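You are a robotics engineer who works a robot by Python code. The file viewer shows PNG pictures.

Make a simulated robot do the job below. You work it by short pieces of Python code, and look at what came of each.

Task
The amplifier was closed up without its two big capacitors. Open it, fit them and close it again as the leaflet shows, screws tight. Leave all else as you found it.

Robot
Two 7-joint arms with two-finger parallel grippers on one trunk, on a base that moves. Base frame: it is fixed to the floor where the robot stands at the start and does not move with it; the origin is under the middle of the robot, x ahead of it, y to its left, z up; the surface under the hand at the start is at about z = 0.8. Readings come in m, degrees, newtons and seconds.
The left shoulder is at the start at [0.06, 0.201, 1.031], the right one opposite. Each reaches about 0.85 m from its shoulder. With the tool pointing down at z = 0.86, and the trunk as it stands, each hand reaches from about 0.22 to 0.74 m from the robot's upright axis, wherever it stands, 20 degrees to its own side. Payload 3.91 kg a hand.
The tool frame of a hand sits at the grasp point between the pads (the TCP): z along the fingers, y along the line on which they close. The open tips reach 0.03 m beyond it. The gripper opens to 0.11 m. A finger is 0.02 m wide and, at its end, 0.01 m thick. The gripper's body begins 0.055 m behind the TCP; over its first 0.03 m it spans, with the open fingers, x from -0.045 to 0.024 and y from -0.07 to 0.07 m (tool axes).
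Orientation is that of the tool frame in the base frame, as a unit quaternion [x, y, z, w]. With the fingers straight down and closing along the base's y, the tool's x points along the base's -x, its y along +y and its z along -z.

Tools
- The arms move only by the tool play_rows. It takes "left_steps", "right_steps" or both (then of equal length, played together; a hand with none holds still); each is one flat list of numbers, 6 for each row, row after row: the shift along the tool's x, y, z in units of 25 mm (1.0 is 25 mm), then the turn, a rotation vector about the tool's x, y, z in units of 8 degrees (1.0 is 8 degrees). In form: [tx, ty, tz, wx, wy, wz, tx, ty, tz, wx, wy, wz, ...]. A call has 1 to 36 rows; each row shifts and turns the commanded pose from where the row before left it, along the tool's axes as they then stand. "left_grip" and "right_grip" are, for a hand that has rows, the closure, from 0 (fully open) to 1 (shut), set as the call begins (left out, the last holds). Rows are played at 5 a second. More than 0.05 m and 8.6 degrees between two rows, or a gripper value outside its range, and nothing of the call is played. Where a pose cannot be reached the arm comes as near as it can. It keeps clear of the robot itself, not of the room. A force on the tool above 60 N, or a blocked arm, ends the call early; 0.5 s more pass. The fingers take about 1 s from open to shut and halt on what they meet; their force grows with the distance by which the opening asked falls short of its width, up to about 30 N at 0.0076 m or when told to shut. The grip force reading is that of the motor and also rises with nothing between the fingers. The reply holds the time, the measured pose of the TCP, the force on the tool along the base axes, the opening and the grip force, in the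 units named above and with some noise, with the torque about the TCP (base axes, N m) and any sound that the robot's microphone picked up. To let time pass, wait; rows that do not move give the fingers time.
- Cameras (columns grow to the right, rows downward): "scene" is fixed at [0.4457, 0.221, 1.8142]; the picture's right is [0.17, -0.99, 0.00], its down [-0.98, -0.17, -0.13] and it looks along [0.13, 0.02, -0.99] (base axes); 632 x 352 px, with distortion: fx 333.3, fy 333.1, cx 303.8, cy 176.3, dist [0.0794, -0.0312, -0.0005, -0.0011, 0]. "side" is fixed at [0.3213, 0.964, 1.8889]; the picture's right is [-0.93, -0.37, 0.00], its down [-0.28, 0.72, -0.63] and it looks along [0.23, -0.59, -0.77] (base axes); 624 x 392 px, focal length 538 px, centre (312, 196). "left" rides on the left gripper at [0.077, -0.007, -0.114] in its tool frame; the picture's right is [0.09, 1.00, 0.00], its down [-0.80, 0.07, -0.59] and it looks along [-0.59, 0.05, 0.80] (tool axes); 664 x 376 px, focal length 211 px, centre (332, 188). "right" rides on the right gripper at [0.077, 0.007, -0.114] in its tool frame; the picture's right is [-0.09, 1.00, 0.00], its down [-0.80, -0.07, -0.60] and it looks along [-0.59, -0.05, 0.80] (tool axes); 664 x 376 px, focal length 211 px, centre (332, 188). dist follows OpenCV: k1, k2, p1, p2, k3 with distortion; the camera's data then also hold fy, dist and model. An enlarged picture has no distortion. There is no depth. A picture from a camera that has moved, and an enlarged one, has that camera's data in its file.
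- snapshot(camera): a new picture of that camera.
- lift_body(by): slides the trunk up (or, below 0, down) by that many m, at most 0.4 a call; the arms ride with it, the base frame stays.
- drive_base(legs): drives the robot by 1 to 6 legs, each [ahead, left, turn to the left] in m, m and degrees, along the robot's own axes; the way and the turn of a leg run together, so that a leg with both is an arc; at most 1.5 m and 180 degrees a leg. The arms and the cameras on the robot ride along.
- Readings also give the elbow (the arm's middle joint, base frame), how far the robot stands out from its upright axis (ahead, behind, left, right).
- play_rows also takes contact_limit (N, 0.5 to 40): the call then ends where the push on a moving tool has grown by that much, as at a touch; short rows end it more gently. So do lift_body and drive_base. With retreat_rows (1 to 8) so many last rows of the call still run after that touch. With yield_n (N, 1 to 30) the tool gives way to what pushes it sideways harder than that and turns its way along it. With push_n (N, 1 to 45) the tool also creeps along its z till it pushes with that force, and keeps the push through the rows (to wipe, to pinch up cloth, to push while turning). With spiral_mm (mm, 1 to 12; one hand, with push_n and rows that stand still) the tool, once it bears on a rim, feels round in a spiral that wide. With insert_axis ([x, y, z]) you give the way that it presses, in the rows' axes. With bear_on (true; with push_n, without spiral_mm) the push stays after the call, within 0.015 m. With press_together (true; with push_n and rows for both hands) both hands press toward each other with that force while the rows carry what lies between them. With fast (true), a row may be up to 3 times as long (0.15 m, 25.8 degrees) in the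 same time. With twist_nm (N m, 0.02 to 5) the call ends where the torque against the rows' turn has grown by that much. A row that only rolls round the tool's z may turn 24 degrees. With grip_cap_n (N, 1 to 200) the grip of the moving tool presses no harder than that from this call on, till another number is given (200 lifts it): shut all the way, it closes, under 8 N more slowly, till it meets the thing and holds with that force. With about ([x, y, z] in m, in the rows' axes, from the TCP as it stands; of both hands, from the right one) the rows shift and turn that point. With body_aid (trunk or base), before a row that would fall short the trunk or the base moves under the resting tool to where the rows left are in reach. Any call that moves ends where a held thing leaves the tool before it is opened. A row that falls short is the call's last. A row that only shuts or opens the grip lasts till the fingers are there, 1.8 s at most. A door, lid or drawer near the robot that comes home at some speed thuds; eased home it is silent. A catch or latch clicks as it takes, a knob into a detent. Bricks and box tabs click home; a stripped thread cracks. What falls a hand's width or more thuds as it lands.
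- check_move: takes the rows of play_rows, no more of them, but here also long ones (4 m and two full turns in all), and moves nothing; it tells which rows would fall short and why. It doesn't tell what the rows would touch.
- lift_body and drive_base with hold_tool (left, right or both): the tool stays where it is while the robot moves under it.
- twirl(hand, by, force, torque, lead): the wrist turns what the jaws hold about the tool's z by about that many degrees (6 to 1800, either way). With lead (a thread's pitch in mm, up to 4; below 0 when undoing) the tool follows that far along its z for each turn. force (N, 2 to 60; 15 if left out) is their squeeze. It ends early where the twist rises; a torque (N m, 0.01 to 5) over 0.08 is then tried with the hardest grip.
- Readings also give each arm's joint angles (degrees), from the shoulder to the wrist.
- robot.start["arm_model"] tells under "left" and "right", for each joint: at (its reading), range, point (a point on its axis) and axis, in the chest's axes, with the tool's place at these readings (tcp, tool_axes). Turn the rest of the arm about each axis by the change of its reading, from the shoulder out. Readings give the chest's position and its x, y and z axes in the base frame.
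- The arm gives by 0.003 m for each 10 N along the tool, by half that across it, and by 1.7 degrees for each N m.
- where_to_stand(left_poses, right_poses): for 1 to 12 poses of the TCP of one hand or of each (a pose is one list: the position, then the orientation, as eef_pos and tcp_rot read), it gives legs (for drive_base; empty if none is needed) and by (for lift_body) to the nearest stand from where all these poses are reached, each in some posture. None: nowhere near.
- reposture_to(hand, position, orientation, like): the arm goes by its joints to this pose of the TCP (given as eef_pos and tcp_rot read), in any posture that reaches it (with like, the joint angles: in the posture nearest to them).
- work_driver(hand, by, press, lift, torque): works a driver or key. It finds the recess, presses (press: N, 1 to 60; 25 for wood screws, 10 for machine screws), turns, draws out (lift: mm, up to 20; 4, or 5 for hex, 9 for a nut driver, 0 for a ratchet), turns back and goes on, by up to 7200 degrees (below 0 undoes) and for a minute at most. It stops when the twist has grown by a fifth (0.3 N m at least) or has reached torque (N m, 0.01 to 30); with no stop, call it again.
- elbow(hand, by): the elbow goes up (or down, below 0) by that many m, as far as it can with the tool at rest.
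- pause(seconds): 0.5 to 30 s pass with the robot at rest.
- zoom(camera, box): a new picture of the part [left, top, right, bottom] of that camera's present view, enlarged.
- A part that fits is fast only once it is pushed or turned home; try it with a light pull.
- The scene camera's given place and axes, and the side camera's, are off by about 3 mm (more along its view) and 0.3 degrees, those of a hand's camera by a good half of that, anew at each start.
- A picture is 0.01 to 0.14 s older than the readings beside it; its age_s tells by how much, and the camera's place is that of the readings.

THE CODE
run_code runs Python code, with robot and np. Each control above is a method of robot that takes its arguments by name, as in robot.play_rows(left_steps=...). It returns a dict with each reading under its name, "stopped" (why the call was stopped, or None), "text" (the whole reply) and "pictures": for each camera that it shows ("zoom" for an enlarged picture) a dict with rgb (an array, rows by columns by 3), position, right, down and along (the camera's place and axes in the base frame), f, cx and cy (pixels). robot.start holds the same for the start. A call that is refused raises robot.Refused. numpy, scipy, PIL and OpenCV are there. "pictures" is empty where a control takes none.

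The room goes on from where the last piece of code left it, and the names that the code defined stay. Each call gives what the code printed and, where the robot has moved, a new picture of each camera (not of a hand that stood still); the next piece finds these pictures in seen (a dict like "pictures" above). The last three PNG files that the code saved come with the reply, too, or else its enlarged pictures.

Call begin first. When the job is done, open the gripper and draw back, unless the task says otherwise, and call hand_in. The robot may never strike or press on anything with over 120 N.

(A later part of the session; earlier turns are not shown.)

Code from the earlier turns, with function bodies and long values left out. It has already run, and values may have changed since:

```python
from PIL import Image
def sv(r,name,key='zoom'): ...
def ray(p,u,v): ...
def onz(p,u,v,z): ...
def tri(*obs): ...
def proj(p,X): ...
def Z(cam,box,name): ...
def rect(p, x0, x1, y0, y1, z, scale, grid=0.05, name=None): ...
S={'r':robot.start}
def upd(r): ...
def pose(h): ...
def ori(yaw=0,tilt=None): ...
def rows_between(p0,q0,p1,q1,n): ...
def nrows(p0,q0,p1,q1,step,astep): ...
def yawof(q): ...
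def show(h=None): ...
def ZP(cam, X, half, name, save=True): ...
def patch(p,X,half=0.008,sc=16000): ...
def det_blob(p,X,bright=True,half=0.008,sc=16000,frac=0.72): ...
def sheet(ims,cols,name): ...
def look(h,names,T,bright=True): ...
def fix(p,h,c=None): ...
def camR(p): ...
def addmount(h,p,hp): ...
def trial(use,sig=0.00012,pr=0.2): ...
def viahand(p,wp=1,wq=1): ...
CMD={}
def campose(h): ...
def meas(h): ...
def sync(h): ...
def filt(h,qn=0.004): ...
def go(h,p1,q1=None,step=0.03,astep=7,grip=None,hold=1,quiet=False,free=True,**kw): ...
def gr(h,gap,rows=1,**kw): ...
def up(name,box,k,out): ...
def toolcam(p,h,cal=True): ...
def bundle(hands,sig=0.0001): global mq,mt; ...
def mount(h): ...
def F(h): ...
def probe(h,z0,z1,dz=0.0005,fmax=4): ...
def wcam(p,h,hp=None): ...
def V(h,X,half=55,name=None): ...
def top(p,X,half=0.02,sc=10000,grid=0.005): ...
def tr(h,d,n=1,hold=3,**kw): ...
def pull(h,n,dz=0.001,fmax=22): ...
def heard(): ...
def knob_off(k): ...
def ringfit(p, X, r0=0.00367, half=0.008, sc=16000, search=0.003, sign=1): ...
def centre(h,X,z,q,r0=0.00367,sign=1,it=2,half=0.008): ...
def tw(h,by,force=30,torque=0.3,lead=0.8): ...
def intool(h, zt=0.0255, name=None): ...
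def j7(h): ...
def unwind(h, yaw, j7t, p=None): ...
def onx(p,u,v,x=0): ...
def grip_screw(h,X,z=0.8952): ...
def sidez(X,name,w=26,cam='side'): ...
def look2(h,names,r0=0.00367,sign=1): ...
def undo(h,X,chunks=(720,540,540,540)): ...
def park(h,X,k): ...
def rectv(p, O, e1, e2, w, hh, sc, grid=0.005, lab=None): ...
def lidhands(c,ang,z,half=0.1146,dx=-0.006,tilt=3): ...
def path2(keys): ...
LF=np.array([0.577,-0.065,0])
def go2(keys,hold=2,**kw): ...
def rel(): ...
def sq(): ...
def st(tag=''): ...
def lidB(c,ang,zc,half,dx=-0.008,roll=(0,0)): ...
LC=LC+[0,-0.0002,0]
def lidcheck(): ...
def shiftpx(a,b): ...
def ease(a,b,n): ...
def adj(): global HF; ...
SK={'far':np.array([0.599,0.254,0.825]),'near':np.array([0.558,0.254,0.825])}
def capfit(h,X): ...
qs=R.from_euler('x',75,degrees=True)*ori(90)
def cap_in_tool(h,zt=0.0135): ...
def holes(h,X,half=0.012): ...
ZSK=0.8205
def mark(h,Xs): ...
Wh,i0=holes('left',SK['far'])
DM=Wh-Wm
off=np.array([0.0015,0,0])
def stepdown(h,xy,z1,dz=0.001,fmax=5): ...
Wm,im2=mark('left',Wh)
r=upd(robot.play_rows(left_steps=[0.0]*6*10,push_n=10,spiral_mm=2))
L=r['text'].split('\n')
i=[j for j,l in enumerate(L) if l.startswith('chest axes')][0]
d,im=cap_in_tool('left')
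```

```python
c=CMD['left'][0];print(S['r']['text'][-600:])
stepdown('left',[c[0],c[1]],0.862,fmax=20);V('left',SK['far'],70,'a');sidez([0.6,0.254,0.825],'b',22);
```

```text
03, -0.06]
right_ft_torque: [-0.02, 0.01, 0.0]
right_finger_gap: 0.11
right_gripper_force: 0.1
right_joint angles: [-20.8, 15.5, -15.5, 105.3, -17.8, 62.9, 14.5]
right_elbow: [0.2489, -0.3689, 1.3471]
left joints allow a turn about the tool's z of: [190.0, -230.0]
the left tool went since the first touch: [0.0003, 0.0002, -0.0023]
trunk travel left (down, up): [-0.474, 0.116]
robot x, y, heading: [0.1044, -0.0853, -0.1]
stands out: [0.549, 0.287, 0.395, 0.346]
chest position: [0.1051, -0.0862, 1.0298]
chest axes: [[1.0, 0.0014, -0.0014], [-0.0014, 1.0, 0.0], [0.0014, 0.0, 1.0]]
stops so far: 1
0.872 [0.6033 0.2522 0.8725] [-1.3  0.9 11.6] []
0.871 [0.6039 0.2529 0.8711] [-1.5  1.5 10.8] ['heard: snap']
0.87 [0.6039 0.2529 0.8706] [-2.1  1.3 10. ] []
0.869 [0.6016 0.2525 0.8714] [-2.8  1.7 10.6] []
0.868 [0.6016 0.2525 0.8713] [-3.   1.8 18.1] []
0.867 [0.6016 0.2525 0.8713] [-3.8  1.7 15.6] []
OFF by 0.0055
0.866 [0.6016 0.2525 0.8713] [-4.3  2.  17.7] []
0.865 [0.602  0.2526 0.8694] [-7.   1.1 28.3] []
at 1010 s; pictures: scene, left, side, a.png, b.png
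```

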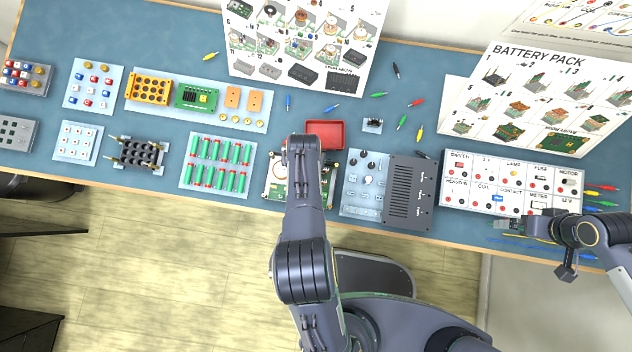

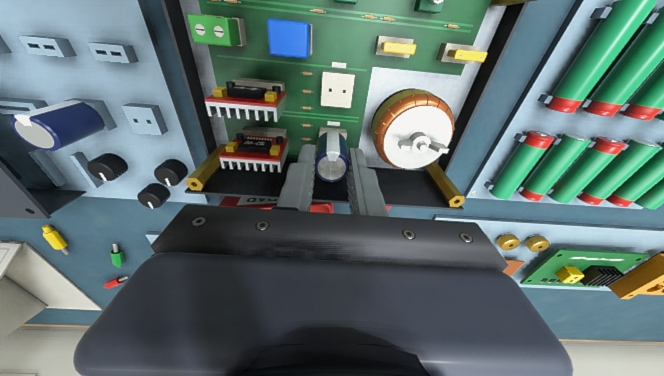

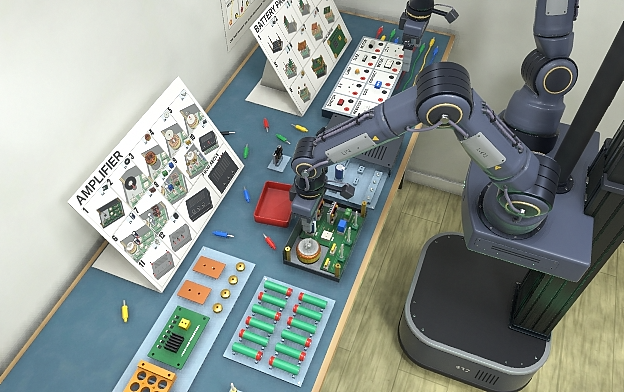

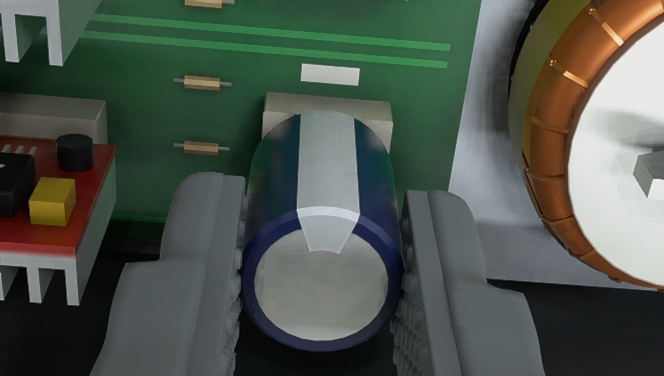

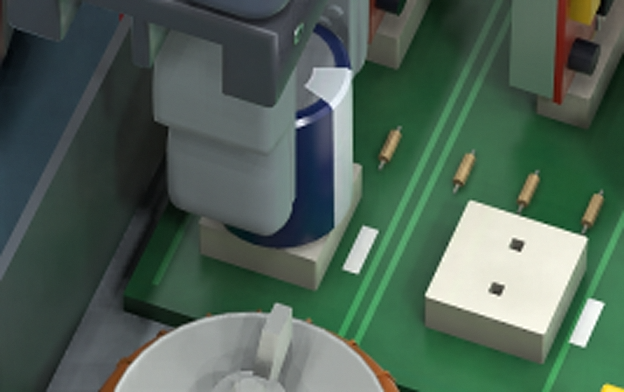

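```python
def raw(h,d,hold=3,**kw):
    q=CMD[h][1];t=q.inv().apply(d)/0.025
    r=upd(robot.play_rows(**{h+'_steps':[float(x) for x in list(t)+[0,0,0]+[0]*6*hold]},**kw));CMD[h]=(CMD[h][0]+np.array(d),q);return r
def MF(h): return np.array(S['r'].get(h+'_mean force',S['r'][h+'_force']))
def relax(h,tol=1.0,fz=0,n=10):
    for i in range(n):
        f=MF(h)-[0,0,fz]
        if np.abs(f).max()<tol: break
        raw(h,np.clip(f*[0.00015,0.00015,0.0003],-0.003,0.003));print('relax',MF(h),heard())
relax('left');relax('left',fz=-2.2,tol=0.7,n=3);relax('left')
sync('left');print(CMD['left'][0])
gr('left',0.032,2);tr('left',[0,0,0.03],n=4);sidez([0.6,0.254,0.83],'a',22);V('left',SK['far'],70,'b');
```

```text
relax [-4.75  1.64 19.8 ] []
relax [-1.52  0.41 13.26] []
relax [0.07 1.24 5.38] []
relax [0.29 0.14 2.97] []
relax [2.04 0.88 1.78] []
relax [ 2.89  0.86 -0.86] []
relax [ 2.92  0.69 -0.71] []
relax [ 1.41 -2.22 -0.83] []
relax [ 0.6  -0.54  1.84] []
relax [ 0.36 -0.29  2.24] []
relax [ 0.64 -0.16 -2.54] []
relax [-2.1  -0.75 -1.04] []
relax [-1.77 -0.27 -0.77] []
relax [-0.85 -0.48 -0.36] []
[0.6027 0.2527 0.869 ]
at 1025 s; pictures: scene, left, side, a.png, b.png
```

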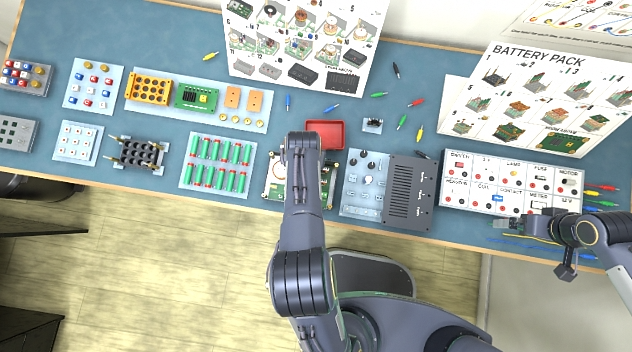

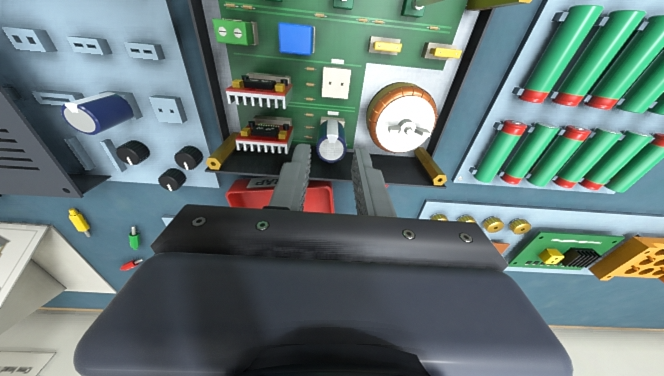

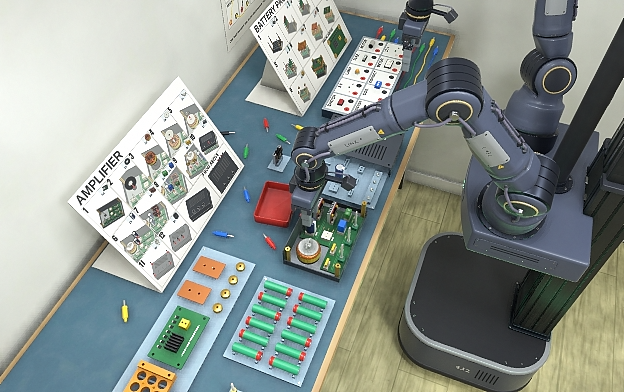

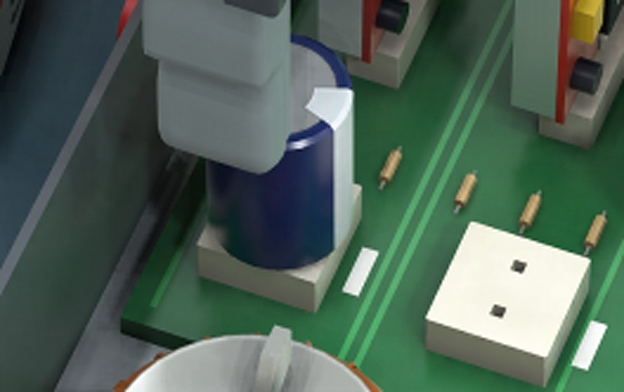

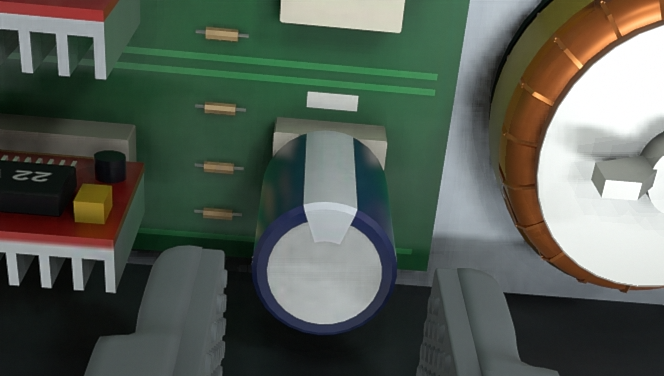

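```python
def go(h,p1,q1=None,step=0.03,astep=7,grip=None,hold=1,quiet=False,free=True,**kw):
    p0,q0=CMD[h]; q1=q0 if q1 is None else q1;p1=np.array(p1,float)
    n=nrows(p0,q0,p1,q1,step,astep); rows=rows_between(p0,q0,p1,q1,n)+[0.0]*6*hold
    for i in range(0,len(rows),216):
        a={h+'_steps':rows[i:i+216]}
        if grip is not None: a[h+'_grip']=grip
        r=upd(robot.play_rows(**a,**kw))
        if r['stopped']: break
    CMD[h]=(p1,q1)
    e=np.linalg.norm(pose(h)[0]-p1)
    if r['stopped'] or (e>0.005 and free) or 'push_n' in kw or 'yield_n' in kw:
        if not r['stopped']: print('OFF by',round(e,4))
        sync(h)
    elif free: filt(h,0.003+0.15*np.linalg.norm(p1-p0))
    if not quiet: show(h)
    return r
go('left',[0.602,0.253,0.94],ori(0),quiet=True);go('left',[0.595,0.058,0.94],ori(0));go('left',[0.595,0.058,0.905],ori(0),hold=2)
W=np.array([0.595,0.058,0.8503])
for z in (0.89,0.883):
    go('left',[W[0],W[1],z],ori(0),hold=2);W,im=capfit('left',W)
r=go('left',[W[0]-0.0005,W[1],0.8636],step=0.003,contact_limit=4,free=False)
if not r['stopped']:
    gr('left',0,4);show('left');d2,im2=cap_in_tool('left');sheet([im,im2],2,'a')
    r=tr('left',[0,0,0.016],n=8,contact_limit=5,hold=0);tr('left',[0,0,0.025],n=4,hold=3);show('left')
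    c=CMD['left'][0];Ws,im=holes('left',np.array([c[0],c[1],0.8145]));print(c);V('left',[c[0],c[1],0.83],70,'b')
```

```text
left [0.5952 0.0589 0.9406] ypr [0. 0. 0.] F [-0.1, 0.8, 0.1] T [0.02, 0.02, -0.01] gap 0.0314 gf 0.0 | t 1029.0 
left [0.5935 0.0584 0.9048] ypr [0.  0.1 0. ] F [-0.5, -1.1, 0.2] T [-0.01, 0.01, -0.02] gap 0.0314 gf 0.1 | t 1029.9 
left [0.5968 0.0591 0.89  ] ypr [0.  0.1 0. ] F [-0.9, -0.1, 0.6] T [-0.02, 0.0, 0.03] gap 0.0314 gf 0.0 | t 1030.9 
cap [0.5965 0.0574 0.8503] 9.8 13.6
left [0.5957 0.0589 0.8833] ypr [0. 0. 0.] F [-0.3, -0.2, 0.3] T [0.0, 0.01, 0.01] gap 0.0314 gf 0.1 | t 1031.8 
cap [0.5967 0.0573 0.8503] 9.8 12.9
left [0.596  0.0559 0.8631] ypr [0. 0. 0.] F [-1.0, 0.0, 0.1] T [0.02, 0.0, 0.02] gap 0.0314 gf 0.1 | t 1033.6 
left [0.596  0.0588 0.8633] ypr [0.  0.1 0.1] F [-1.1, 0.7, 0.3] T [0.02, 0.01, -0.01] gap 0.0236 gf 29.9 | t 1035.0 
cap [0.5968 0.0574 0.8501] 9.9 12.3
cap in tool [-0.65  0.05 13.5 ]
left [0.5974 0.0579 0.9049] ypr [0.  0.1 0.1] F [0.0, 0.1, -0.3] T [0.0, 0.01, -0.03] gap 0.0236 gf 29.6 | t 1038.4 
holes mid [0.5952 0.057  0.8145] spacing 10.03 yaw 0.36
[0.5962 0.0573 0.9046]
at 1038 s; pictures: scene, left, side, a.png, b.png
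```

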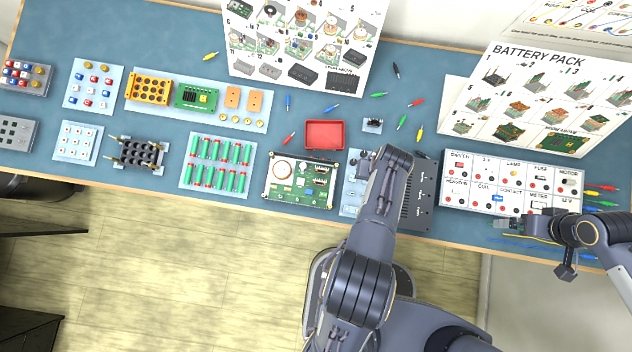

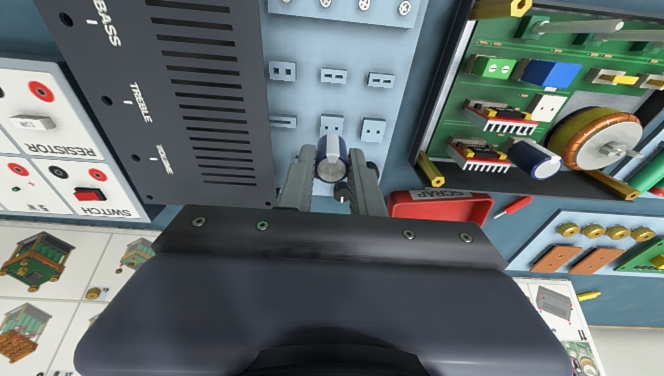

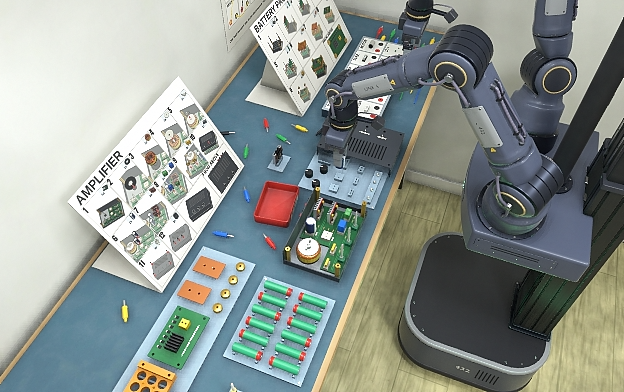

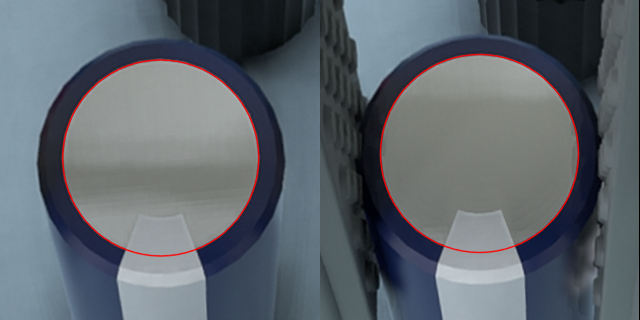

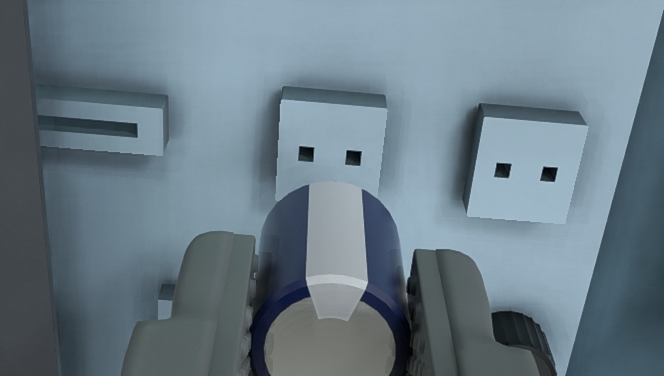

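```python
go('left',[c[0],c[1],0.96],quiet=True);go('left',[0.58,0.20,1.0],ori(0),hold=2)
go('right',[0.56,-0.12,1.04],ori(45),grip=0,quiet=True)
go('right',[0.58,0.07,1.02],qs,hold=2);filt('right',0.1)
c=CMD['left'][0]
p=V('right',c-[0,0,0.035],55);Image.fromarray(rectv(p,[c[0]-0.025,c[1],c[2]-0.07],[1,0,0],[0,0,1],0.05,0.07,12000,0.0025)).save('b.png');print(c,p['position'])
go('right',[0.56,-0.12,1.04],ori(45),quiet=True);go('right',[0.52,-0.3,1.0],ori(0),quiet=True)
SK['near']=np.array([0.559,0.2535,ZSK]);ims=[]
for z in (0.95,0.925,0.905):
    go('left',[0.559,0.2535,z],ori(0),hold=2,step=0.02);Wh,im=holes('left',SK['near']);ims.append(im)
Wm,i1=mark('left',Wh);print(Wh-Wm);sheet(ims+[i1],4,'a')
```

```text
left [0.5795 0.2013 0.9995] ypr [ 0.   0.  -0.1] F [-0.1, -0.8, -0.8] T [-0.01, -0.03, -0.04] gap 0.0236 gf 29.9 | t 1040.8 
right [0.5813 0.07   1.0214] ypr [ 91.  -75.1  -1.2] F [0.6, -0.5, -0.2] T [0.0, 0.03, 0.01] gap 0.11 gf 0.0 | t 1045.9 
[0.5801 0.2002 0.9999] [ 0.5752 -0.0581  0.974 ]
left [0.5577 0.2541 0.9477] ypr [ 0.   0.  -0.1] F [0.1, -1.1, -0.4] T [0.01, 0.03, -0.02] gap 0.0236 gf 30.0 | t 1052.2 
holes mid [0.5601 0.252  0.8205] spacing 10.06 yaw -0.0
left [0.5594 0.2537 0.9234] ypr [ 0.   0.  -0.1] F [-0.6, 0.5, 0.1] T [0.03, -0.02, -0.03] gap 0.0236 gf 29.9 | t 1053.0 
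holes mid [0.5588 0.2522 0.8205] spacing 10.06 yaw 0.18
left [0.56   0.2553 0.9039] ypr [ 0.   0.  -0.1] F [0.2, 0.0, -0.7] T [-0.01, 0.0, 0.0] gap 0.0236 gf 30.1 | t 1053.9 
holes mid [0.5582 0.2521 0.8205] spacing 10.0 yaw -0.0
mark [0.5426 0.252  0.8135] w 10.0 h 3.0
[0.0156 0.     0.007 ]
at 1054 s; pictures: scene, left, side, b.png, a.png
```

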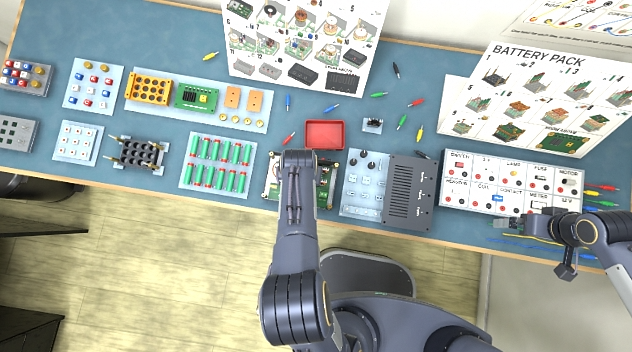

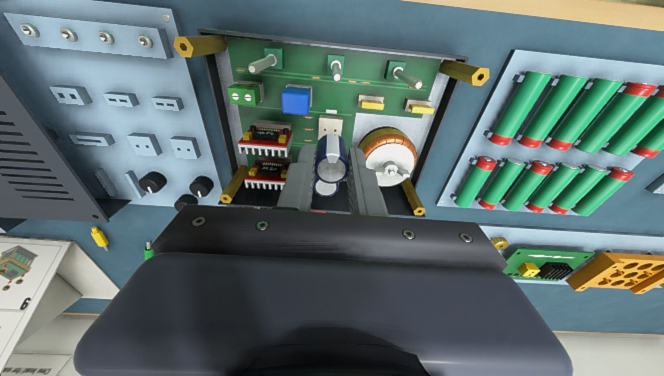

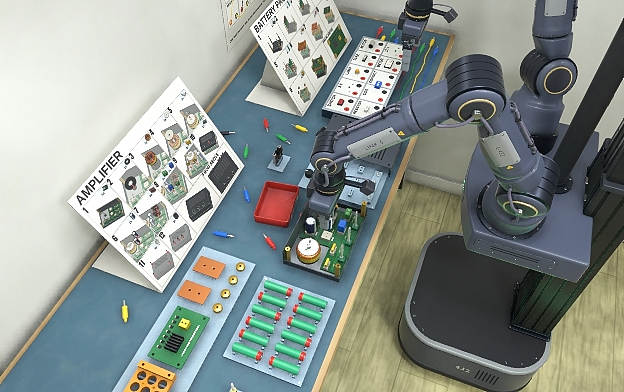

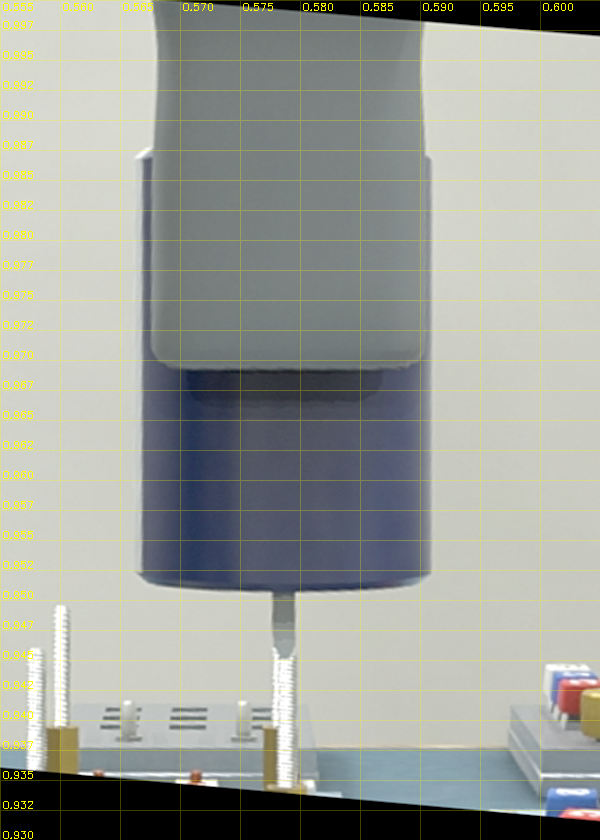

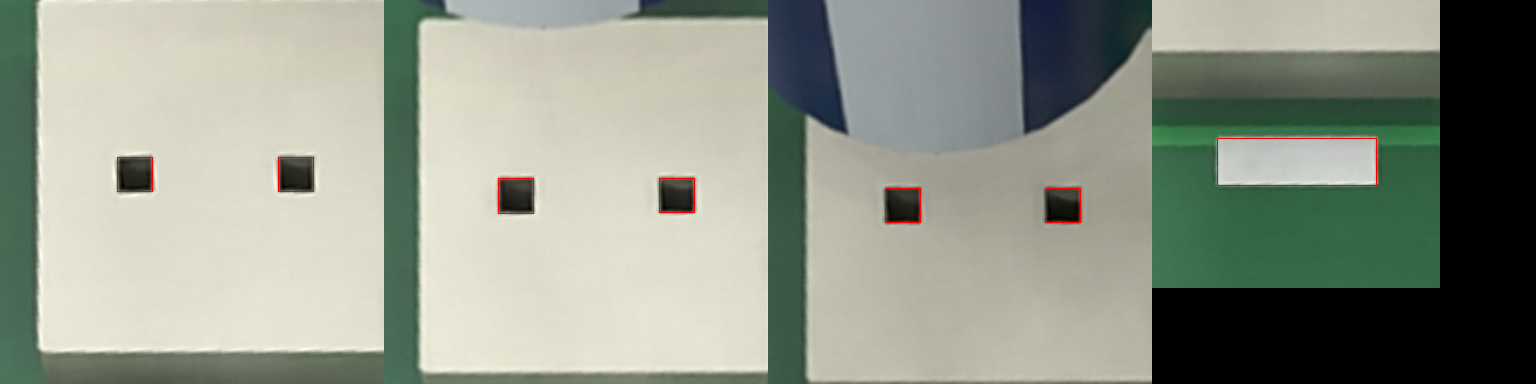

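```python
off=np.array([0.0002,0,0]);tg=Wh+off
for z in (0.889,0.881,0.8785):
    go('left',[tg[0],tg[1],z],step=0.005,hold=2,free=False,contact_limit=3,quiet=True);Wm,im=mark('left',Wh)
    if Wm is not None and abs(Wm[0]+DM[0]-Wh[0])<0.003: tg=Wm+DM+off
print(tg)
def stepdown(h,xy,z1,dz=0.001,fmax=5):
    z=CMD[h][0][2];snap=0
    while z>z1+1e-6:
        z-=dz;go(h,[xy[0],xy[1],z],hold=3,quiet=True,free=False);print(round(z,4),pose(h)[0],MF(h),heard())
        snap+=bool(heard()) or snap>0
        if MF(h)[2]>fmax or np.hypot(*MF(h)[:2])>8 or S['r']['stopped'] or snap>=3: break
stepdown('left',tg,0.861,fmax=14);V('left',SK['near'],70,'a');sidez([0.56,0.254,0.825],'b',22);
```

```text
mark [0.5422 0.2526 0.8135] w 10.0 h 3.0
mark [0.5419 0.2527 0.8135] w 9.9375 h 3.0
mark [0.5416 0.2527 0.8135] w 10.0 h 3.0625
[0.5573 0.2528 0.8205]
0.8775 [0.5571 0.2539 0.8775] [-0.38 -0.05 -0.31] []
0.8765 [0.5596 0.2526 0.8766] [ 0.36  0.22 -0.32] []
0.8755 [0.5592 0.2527 0.8754] [-0.31 -0.2   0.69] []
0.8745 [0.559  0.2541 0.8751] [0.17 0.14 2.19] []
0.8735 [0.559  0.2541 0.8747] [-0.22 -0.11  3.32] []
0.8725 [0.559  0.2541 0.8746] [-0.21 -0.17  4.55] []
0.8715 [0.5592 0.2529 0.8726] [-0.71 -0.39  6.32] []
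0.8705 [0.5589 0.2538 0.8728] [-1.29 -0.26  7.85] []
0.8695 [0.559  0.2538 0.8725] [-1.08  0.23  8.77] []
0.8685 [0.5583 0.2528 0.8725] [-1.3 -0.2 10.4] []
0.8675 [0.5583 0.2528 0.8723] [-1.68  0.08 11.52] []
0.8665 [0.5587 0.2527 0.8708] [-1.93 -0.09 12.9 ] []
0.8655 [0.5582 0.2531 0.8694] [-1.43  0.03 11.03] ['heard: snap']
0.8645 [0.5582 0.2531 0.8694] [-1.92  0.27 14.36] []
at 1070 s; pictures: scene, left, side, a.png, b.png
```

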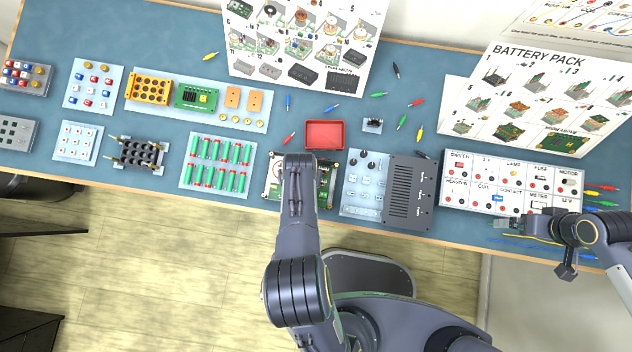

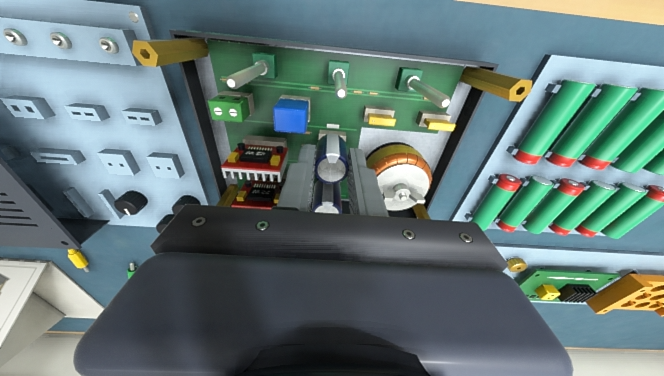

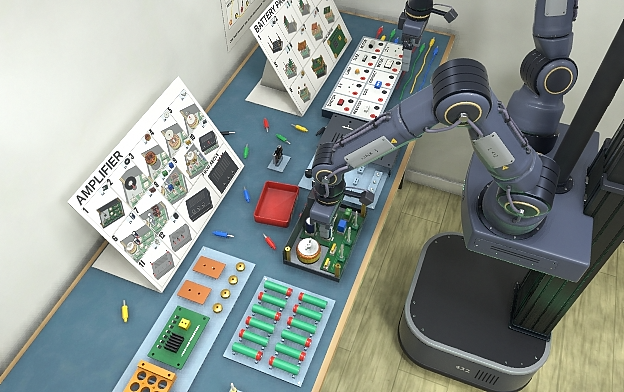

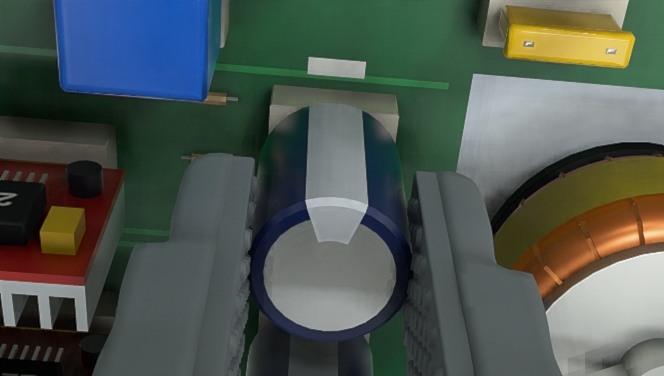

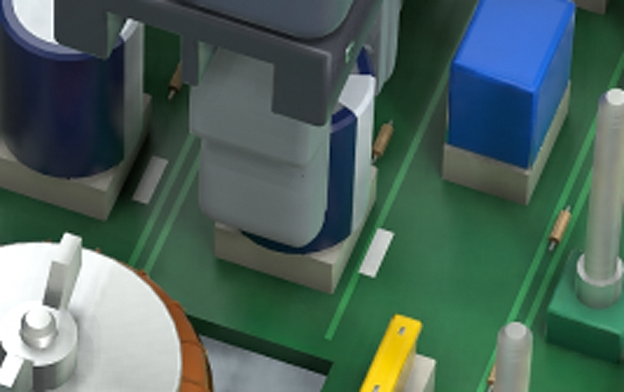

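```python
raw('left',[0,0,-0.0007]);print(MF('left'))
relax('left',tol=1.2,n=6);relax('left',fz=-2.2,tol=0.8,n=3);relax('left',tol=1.5,n=3)
sync('left');gr('left',0.032,2);tr('left',[0,0,0.05],n=5)
go('left',[0.46,0.40,1.0],ori(0),grip=0)
Z('side',[272,185,382,288],'a');Z('scene',[250,142,356,214],'b');Z('scene',[226,17,282,52],'c');
```

```text
[-2.27  0.41 14.9 ]
relax [1.35 0.76 6.76] []
relax [ 0.73 -0.18  1.39] []
relax [ 1.18 -0.32 -0.94] []
relax [ 0.72 -0.16 -0.93] []
relax [ 0.47 -0.69 -3.82] []
relax [ 0.7  -0.62 -3.84] []
relax [ 0.04 -0.27  1.93] []
relax [ 0.48  1.39 -0.45] []
left [0.4587 0.3997 0.9995] ypr [ 0.   0.  -0.2] F [-0.9, -0.7, -0.8] T [-0.01, 0.0, -0.03] gap 0.1099 gf 0.1 | t 1082.9
at 1083 s; pictures: scene, left, side, a.png, b.png, c.png
```

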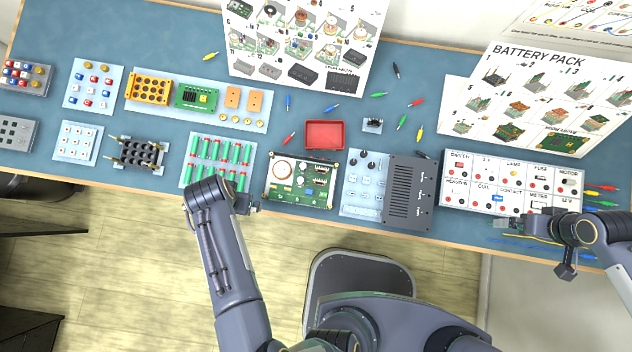

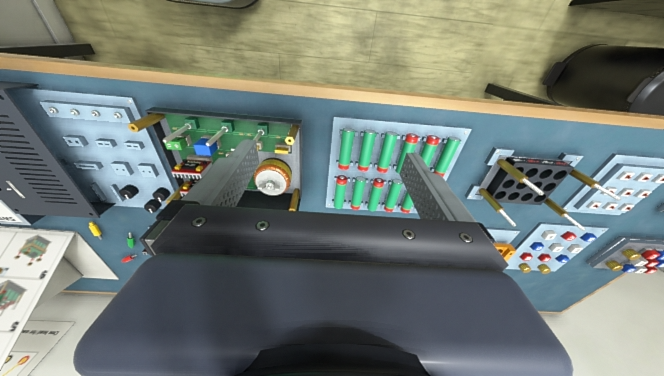

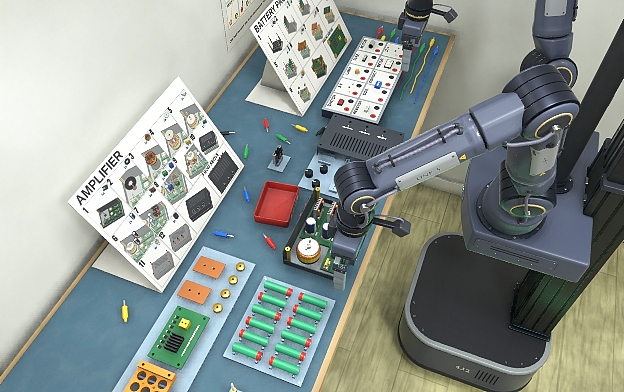

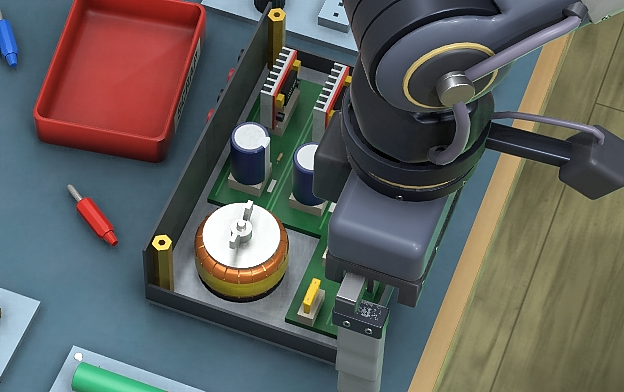

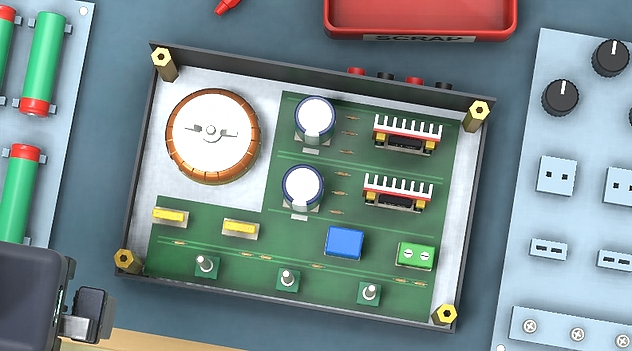

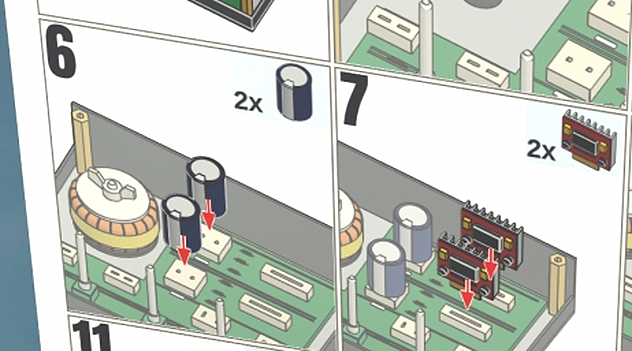

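```python
g=1-0.07/0.11
(pl,ql),(pr,qr)=lidB(LF,0,0.93,0.112)
go('right',pr+[0,-0.02,0.01],qr,grip=g,quiet=True);go('left',pl+[0,0.02,0.01],ql,grip=g,quiet=True)
go2([lidB(LF,0,0.93,0.112)]);rel()
for a0 in (0,45):
    r=go2([lidB(LF,a,0.93,0.112) for a in np.linspace(a0,a0+45,11)[1:]]);rel()
for z in (0.915,0.9,0.885,0.87,0.862):
    filt('left',0.06);filt('right',0.06);go2([lidB(LF,90,z,0.112)]);rel()
pR=V('right',[0.65,-0.12,0.847],80);pL=V('left',[0.505,-0.12,0.843],80)
sheet([rect(pR,0.615,0.695,-0.145,-0.095,0.8475,9000,0.005),rect(pL,0.46,0.54,-0.145,-0.095,0.8425,9000,0.005)],2,'a')
print(S['r']['left_joint angles'],S['r']['right_joint angles'])
```

```text
errL [-0.2 -1.4 -1. ] errR [0.5 0.8 0.6] dist 0.1721 FL [ 0.1 -0.2  0.3] FR [-0.1 -0.7  0. ] []
errL [ 1.  -0.3  0.7] errR [ 0.2  0.3 -0.3] dist 0.1733 FL [-0.1 -1.  -0.3] FR [0.5 0.7 0.1] []
errL [-0.4  0.5  0.2] errR [ 1.4  1.2 -0.5] dist 0.1761 FL [-1.   0.  -0.1] FR [ 0.1 -0.2  0.1] []
errL [-0.7 -0.1 -1.1] errR [-0.8  0.4 -0.9] dist 0.1743 FL [-0.2 -0.3  0. ] FR [-0.2 -0.2 -0.1] []
errL [-0.2 -1.8 -0.3] errR [-0.6  1.8 -1. ] dist 0.1739 FL [ 0.5 -0.5  0.1] FR [-0.4  0.9  0.9] []
errL [ 0.1  0.  -0.2] errR [ 0.4  0.6 -0.9] dist 0.1747 FL [-0.1  0.5  0.6] FR [-0.9 -1.1  0.7] []
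errL [ 0.9 -0.4 -1.3] errR [ 1.   0.5 -0.7] dist 0.1745 FL [-0.3 -0.1 -1.1] FR [-0.3 -0.4 -0.1] []
errL [ 1.   0.7 -0.1] errR [ 0.7 -0.7  0.5] dist 0.1741 FL [ 0.1  0.8 -0.1] FR [-0.4 -0.4  0.1] []
[-67.9, 41.2, -38.7, 119.0, -3.7, 24.4, 127.2] [-19.8, 69.9, 6.2, 43.9, -16.7, 90.6, -60.3]
at 1098 s; pictures: scene, right, left, side, a.png
```

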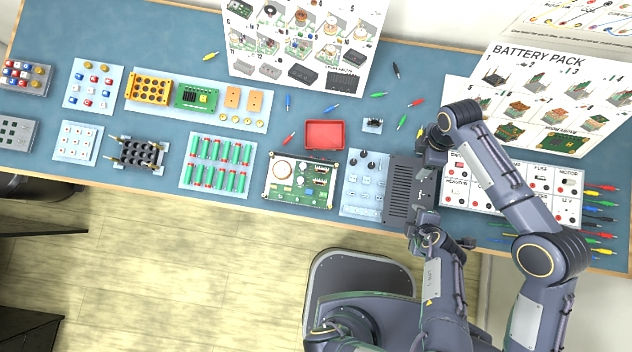

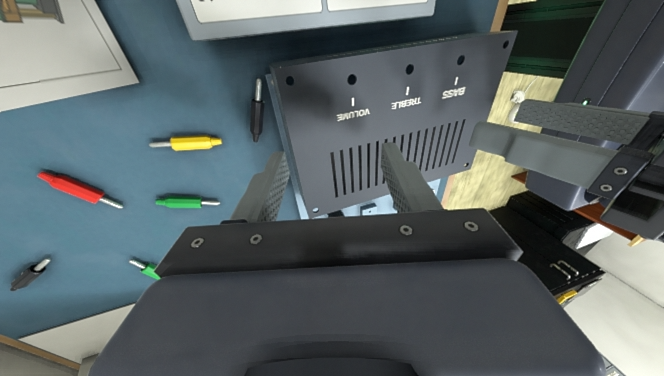

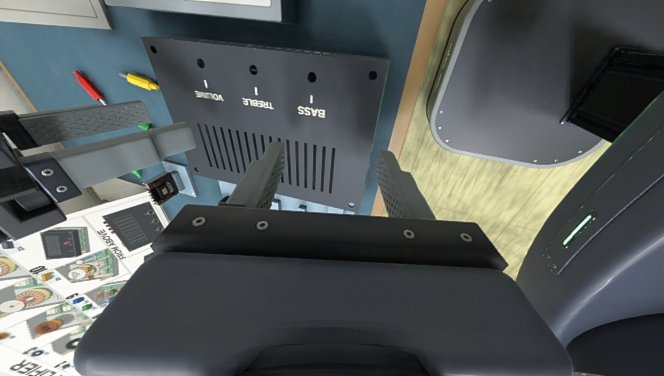

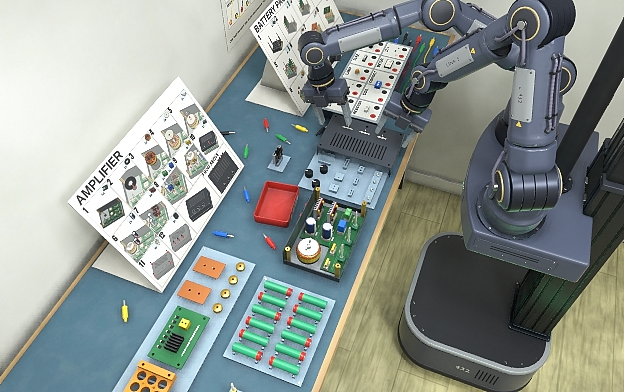

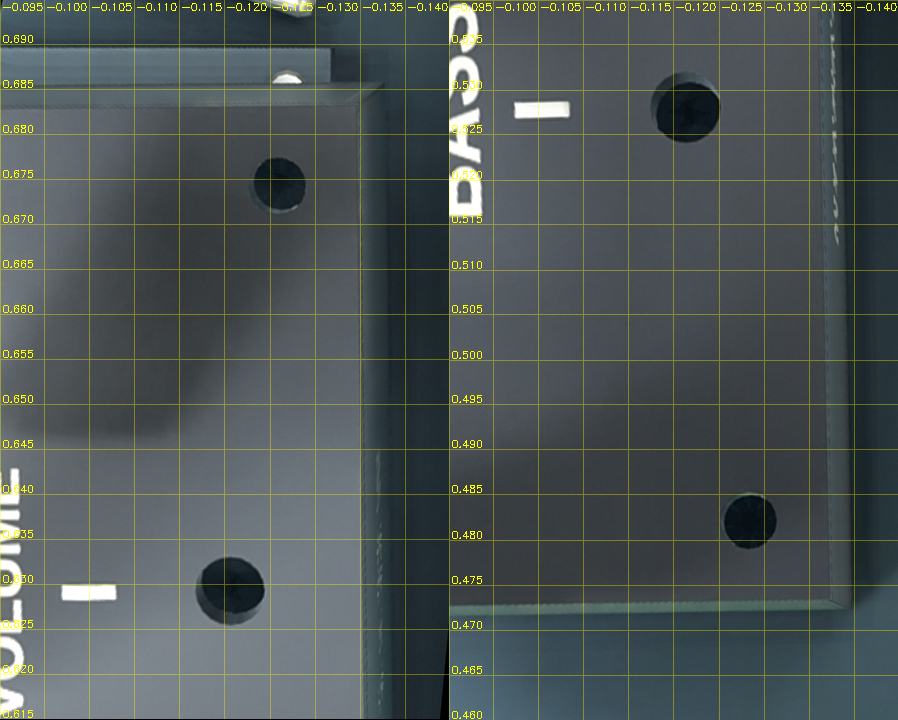

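```python
LG=np.array([0.578,-0.0661,0]);AG=90.7;zl,zr=0.827,0.8315
r=go2([lidB(LG,AG,0,0.112,roll=(zl+d,zr+d)) for d in np.linspace(0.03,0,9)[1:]],contact_limit=5);rel()
for hf in [0.108,0.106,0.105,0.104,0.103,0.101,0.099,0.0975,0.0965]:
    r=go2([lidB(LG,AG,0,hf,roll=(zl,zr))],hold=3);f=MF('left')+MF('right');print(hf,MF('left'),MF('right'),LG[0])
    if abs(f[0])>1.0: LG[0]+=np.clip(f[0]*0.0002,-0.0005,0.0005)
    if sq()>14.5: break
HF=hf;c0=lidcheck()
for d in (0.002,0.005,0.01):
    go2([lidB(LG,AG,0,HF,roll=(zl+d,zr+d))],hold=3);st(d);print(shiftpx(c0,lidcheck()))
sheet([c['rgb'] for c in lidcheck()],2,'a');Z('side',[290,100,420,200],'b');
```

```text
errL [-0.1  0.2 -0.3] errR [ 1.3 -0.4  0.8] dist 0.1759 FL [-0.1  0.2  0.2] FR [-0.3 -0.5 -0.4] []
0.108 [0.32 0.09 0.  ] [-0.18 -0.33 -0.21] 0.578
0.106 [-0.12 -0.12 -0.32] [ 0.09 -0.09  0.04] 0.578
0.105 [-0.1  -0.02 -0.14] [-0.04 -0.35 -0.24] 0.578
0.104 [-2.4  -0.28  0.82] [2.2  0.24 0.58] 0.578
0.103 [-4.73 -0.91 -0.42] [5.25 0.07 1.16] 0.578
0.101 [-9.06 -1.23 -0.39] [ 8.67  0.49 -1.18] 0.578
0.099 [-12.27  -1.54   0.91] [12.16  0.7  -1.36] 0.578
0.0975 [-14.87  -1.11   1.22] [14.67  1.23 -1.33] 0.578
0.002 squeeze 14.5 sum [ 0.8 -0.8 -3.7] TL [-0.06, 0.51, -0.04] TR [0.01, -0.51, -0.06] [ 0.5006 -0.0736  0.8672] [ 0.656  -0.0738  0.8744] []
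[(0, 0, 0.99), (1, 0, 0.99)]
0.005 squeeze 14.3 sum [-0.1 -0.9 -3. ] TL [0.0, 0.52, -0.03] TR [-0.01, -0.56, -0.07] [ 0.4997 -0.0751  0.8707] [ 0.6566 -0.0752  0.8778] []
[(0, 1, 0.98), (1, -1, 0.98)]
0.01 squeeze 15.4 sum [ 0.5  0.9 -2.1] TL [0.02, 0.51, -0.03] TR [-0.01, -0.59, -0.11] [ 0.5004 -0.0762  0.8749] [ 0.6559 -0.0744  0.8826] []
[(0, 1, 1.0), (1, -1, 1.0)]
at 1111 s; pictures: scene, right, left, side, a.png, b.png
```

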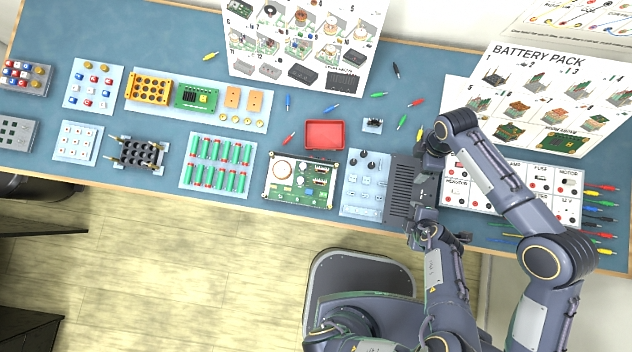

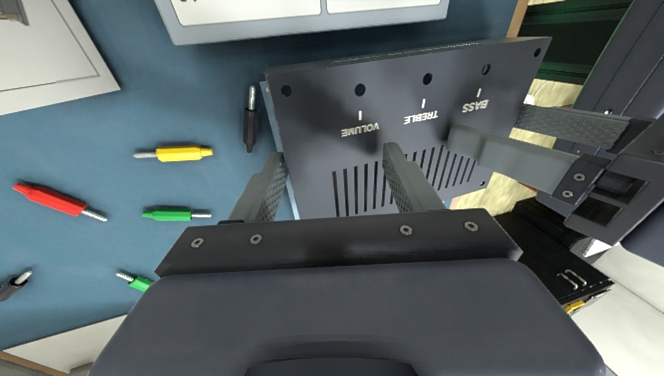

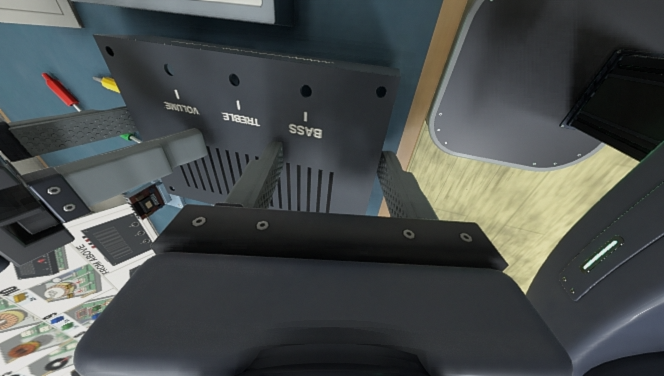

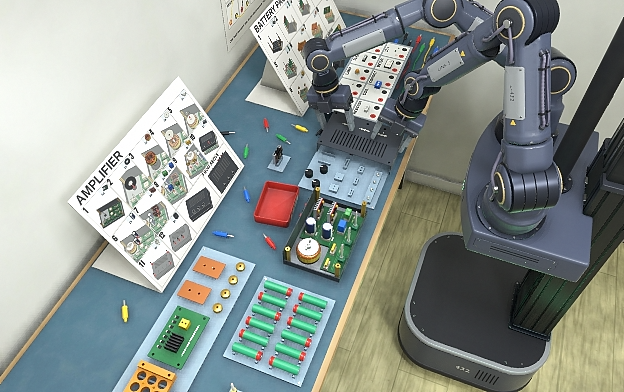

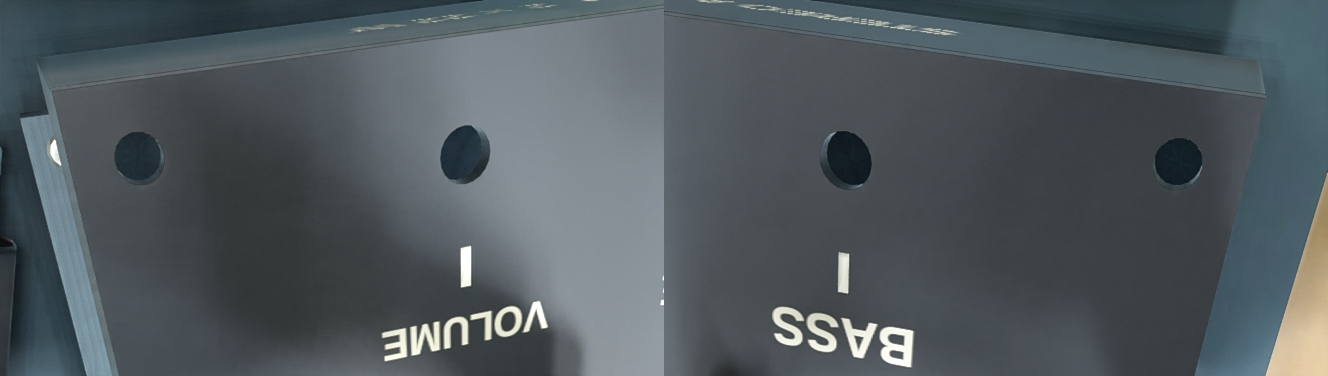

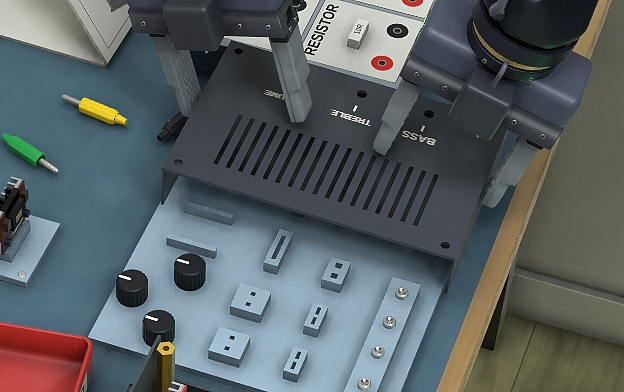

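```python
ZH=0.9305
r=go2([lidB(LG,AG,0,HF,roll=(zl+0.01+(ZH-zl-0.01)*s,zr+0.01+(ZH-zr-0.01)*s)) for s in ease(0,1,14)]);st('up');adj()
ok=not r['stopped'] and sq()>10
if ok:
  for a0 in (0,1,2,3):
    r=go2([lidB(LG,AG*(1-s/4),ZH,HF) for s in ease(a0,a0+1,12)]);st(a0);print(shiftpx(c0,lidcheck()),HF);adj()
    if r['stopped'] or sq()<9: ok=False;break
if ok:
  for s0,s1 in [(0,0.33),(0.33,0.66),(0.66,1)]:
    r=go2([lidB(LG+(LC-LG)*s,0,ZH,HF) for s in ease(s0,s1,14)]);st(s1);print(shiftpx(c0,lidcheck()));adj()
    if r['stopped'] or sq()<9: ok=False;break
sheet([c['rgb'] for c in lidcheck()],2,'a');Z('side',[262,160,392,288],'b');
```

```text
up squeeze 16.8 sum [-0.4  0.5 -2.6] TL [0.01, 0.59, 0.0] TR [0.0, -0.63, -0.06] [ 0.5    -0.0755  0.9679] [ 0.6546 -0.0737  0.9699] []
0 squeeze 13.1 sum [ 1.2  1.8 -3.3] TL [0.14, 0.47, -0.03] TR [-0.14, -0.48, -0.1] [ 0.5037 -0.0452  0.9672] [ 0.6479 -0.103   0.9705] []
[(1, 2, 0.89), (1, -5, 0.96)] 0.09812977497111808
1 squeeze 12.9 sum [-1.3  1.1 -3.5] TL [0.33, 0.34, -0.08] TR [-0.35, -0.36, 0.0] [ 0.5165 -0.0174  0.9671] [ 0.6272 -0.1265  0.9703] []
[(2, 3, 0.89), (2, -6, 0.94)] 0.09747389892179009
2 squeeze 14.9 sum [ 0.5  0.5 -3.1] TL [0.44, 0.22, -0.03] TR [-0.49, -0.24, -0.02] [0.5412 0.0027 0.9681] [ 0.6006 -0.1408  0.9701] []
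[(1, 3, 0.9), (2, -2, 0.95)] 0.09675434515887718
3 squeeze 14.0 sum [ 0.2  0.8 -3.3] TL [0.49, 0.03, -0.05] TR [-0.48, -0.07, -0.07] [0.5717 0.0135 0.9684] [ 0.5699 -0.1431  0.9703] []
[(2, 5, 0.9), (3, -5, 0.92)] 0.09673418799603256
0.33 squeeze 14.6 sum [-1.   1.1 -3. ] TL [0.5, -0.01, -0.06] TR [-0.5, 0.05, -0.06] [0.5663 0.1177 0.9676] [ 0.5631 -0.0376  0.9686] []
[(2, 6, 0.86), (3, -7, 0.91)]
0.66 squeeze 13.8 sum [ 0.6  0.7 -3.8] TL [0.49, 0.0, -0.02] TR [-0.51, 0.0, -0.04] [0.5586 0.2239 0.9693] [0.5583 0.0662 0.9683] []
[(2, 7, 0.83), (3, -6, 0.91)]
1 squeeze 14.4 sum [-0.9 -0.1 -1.6] TL [0.51, 0.02, -0.05] TR [-0.54, 0.0, -0.08] [0.552  0.3317 0.9686] [0.5504 0.1752 0.9688] []
[(3, 9, 0.78), (4, -8, 0.91)]
at 1135 s; pictures: scene, right, left, side, a.png, b.png
```

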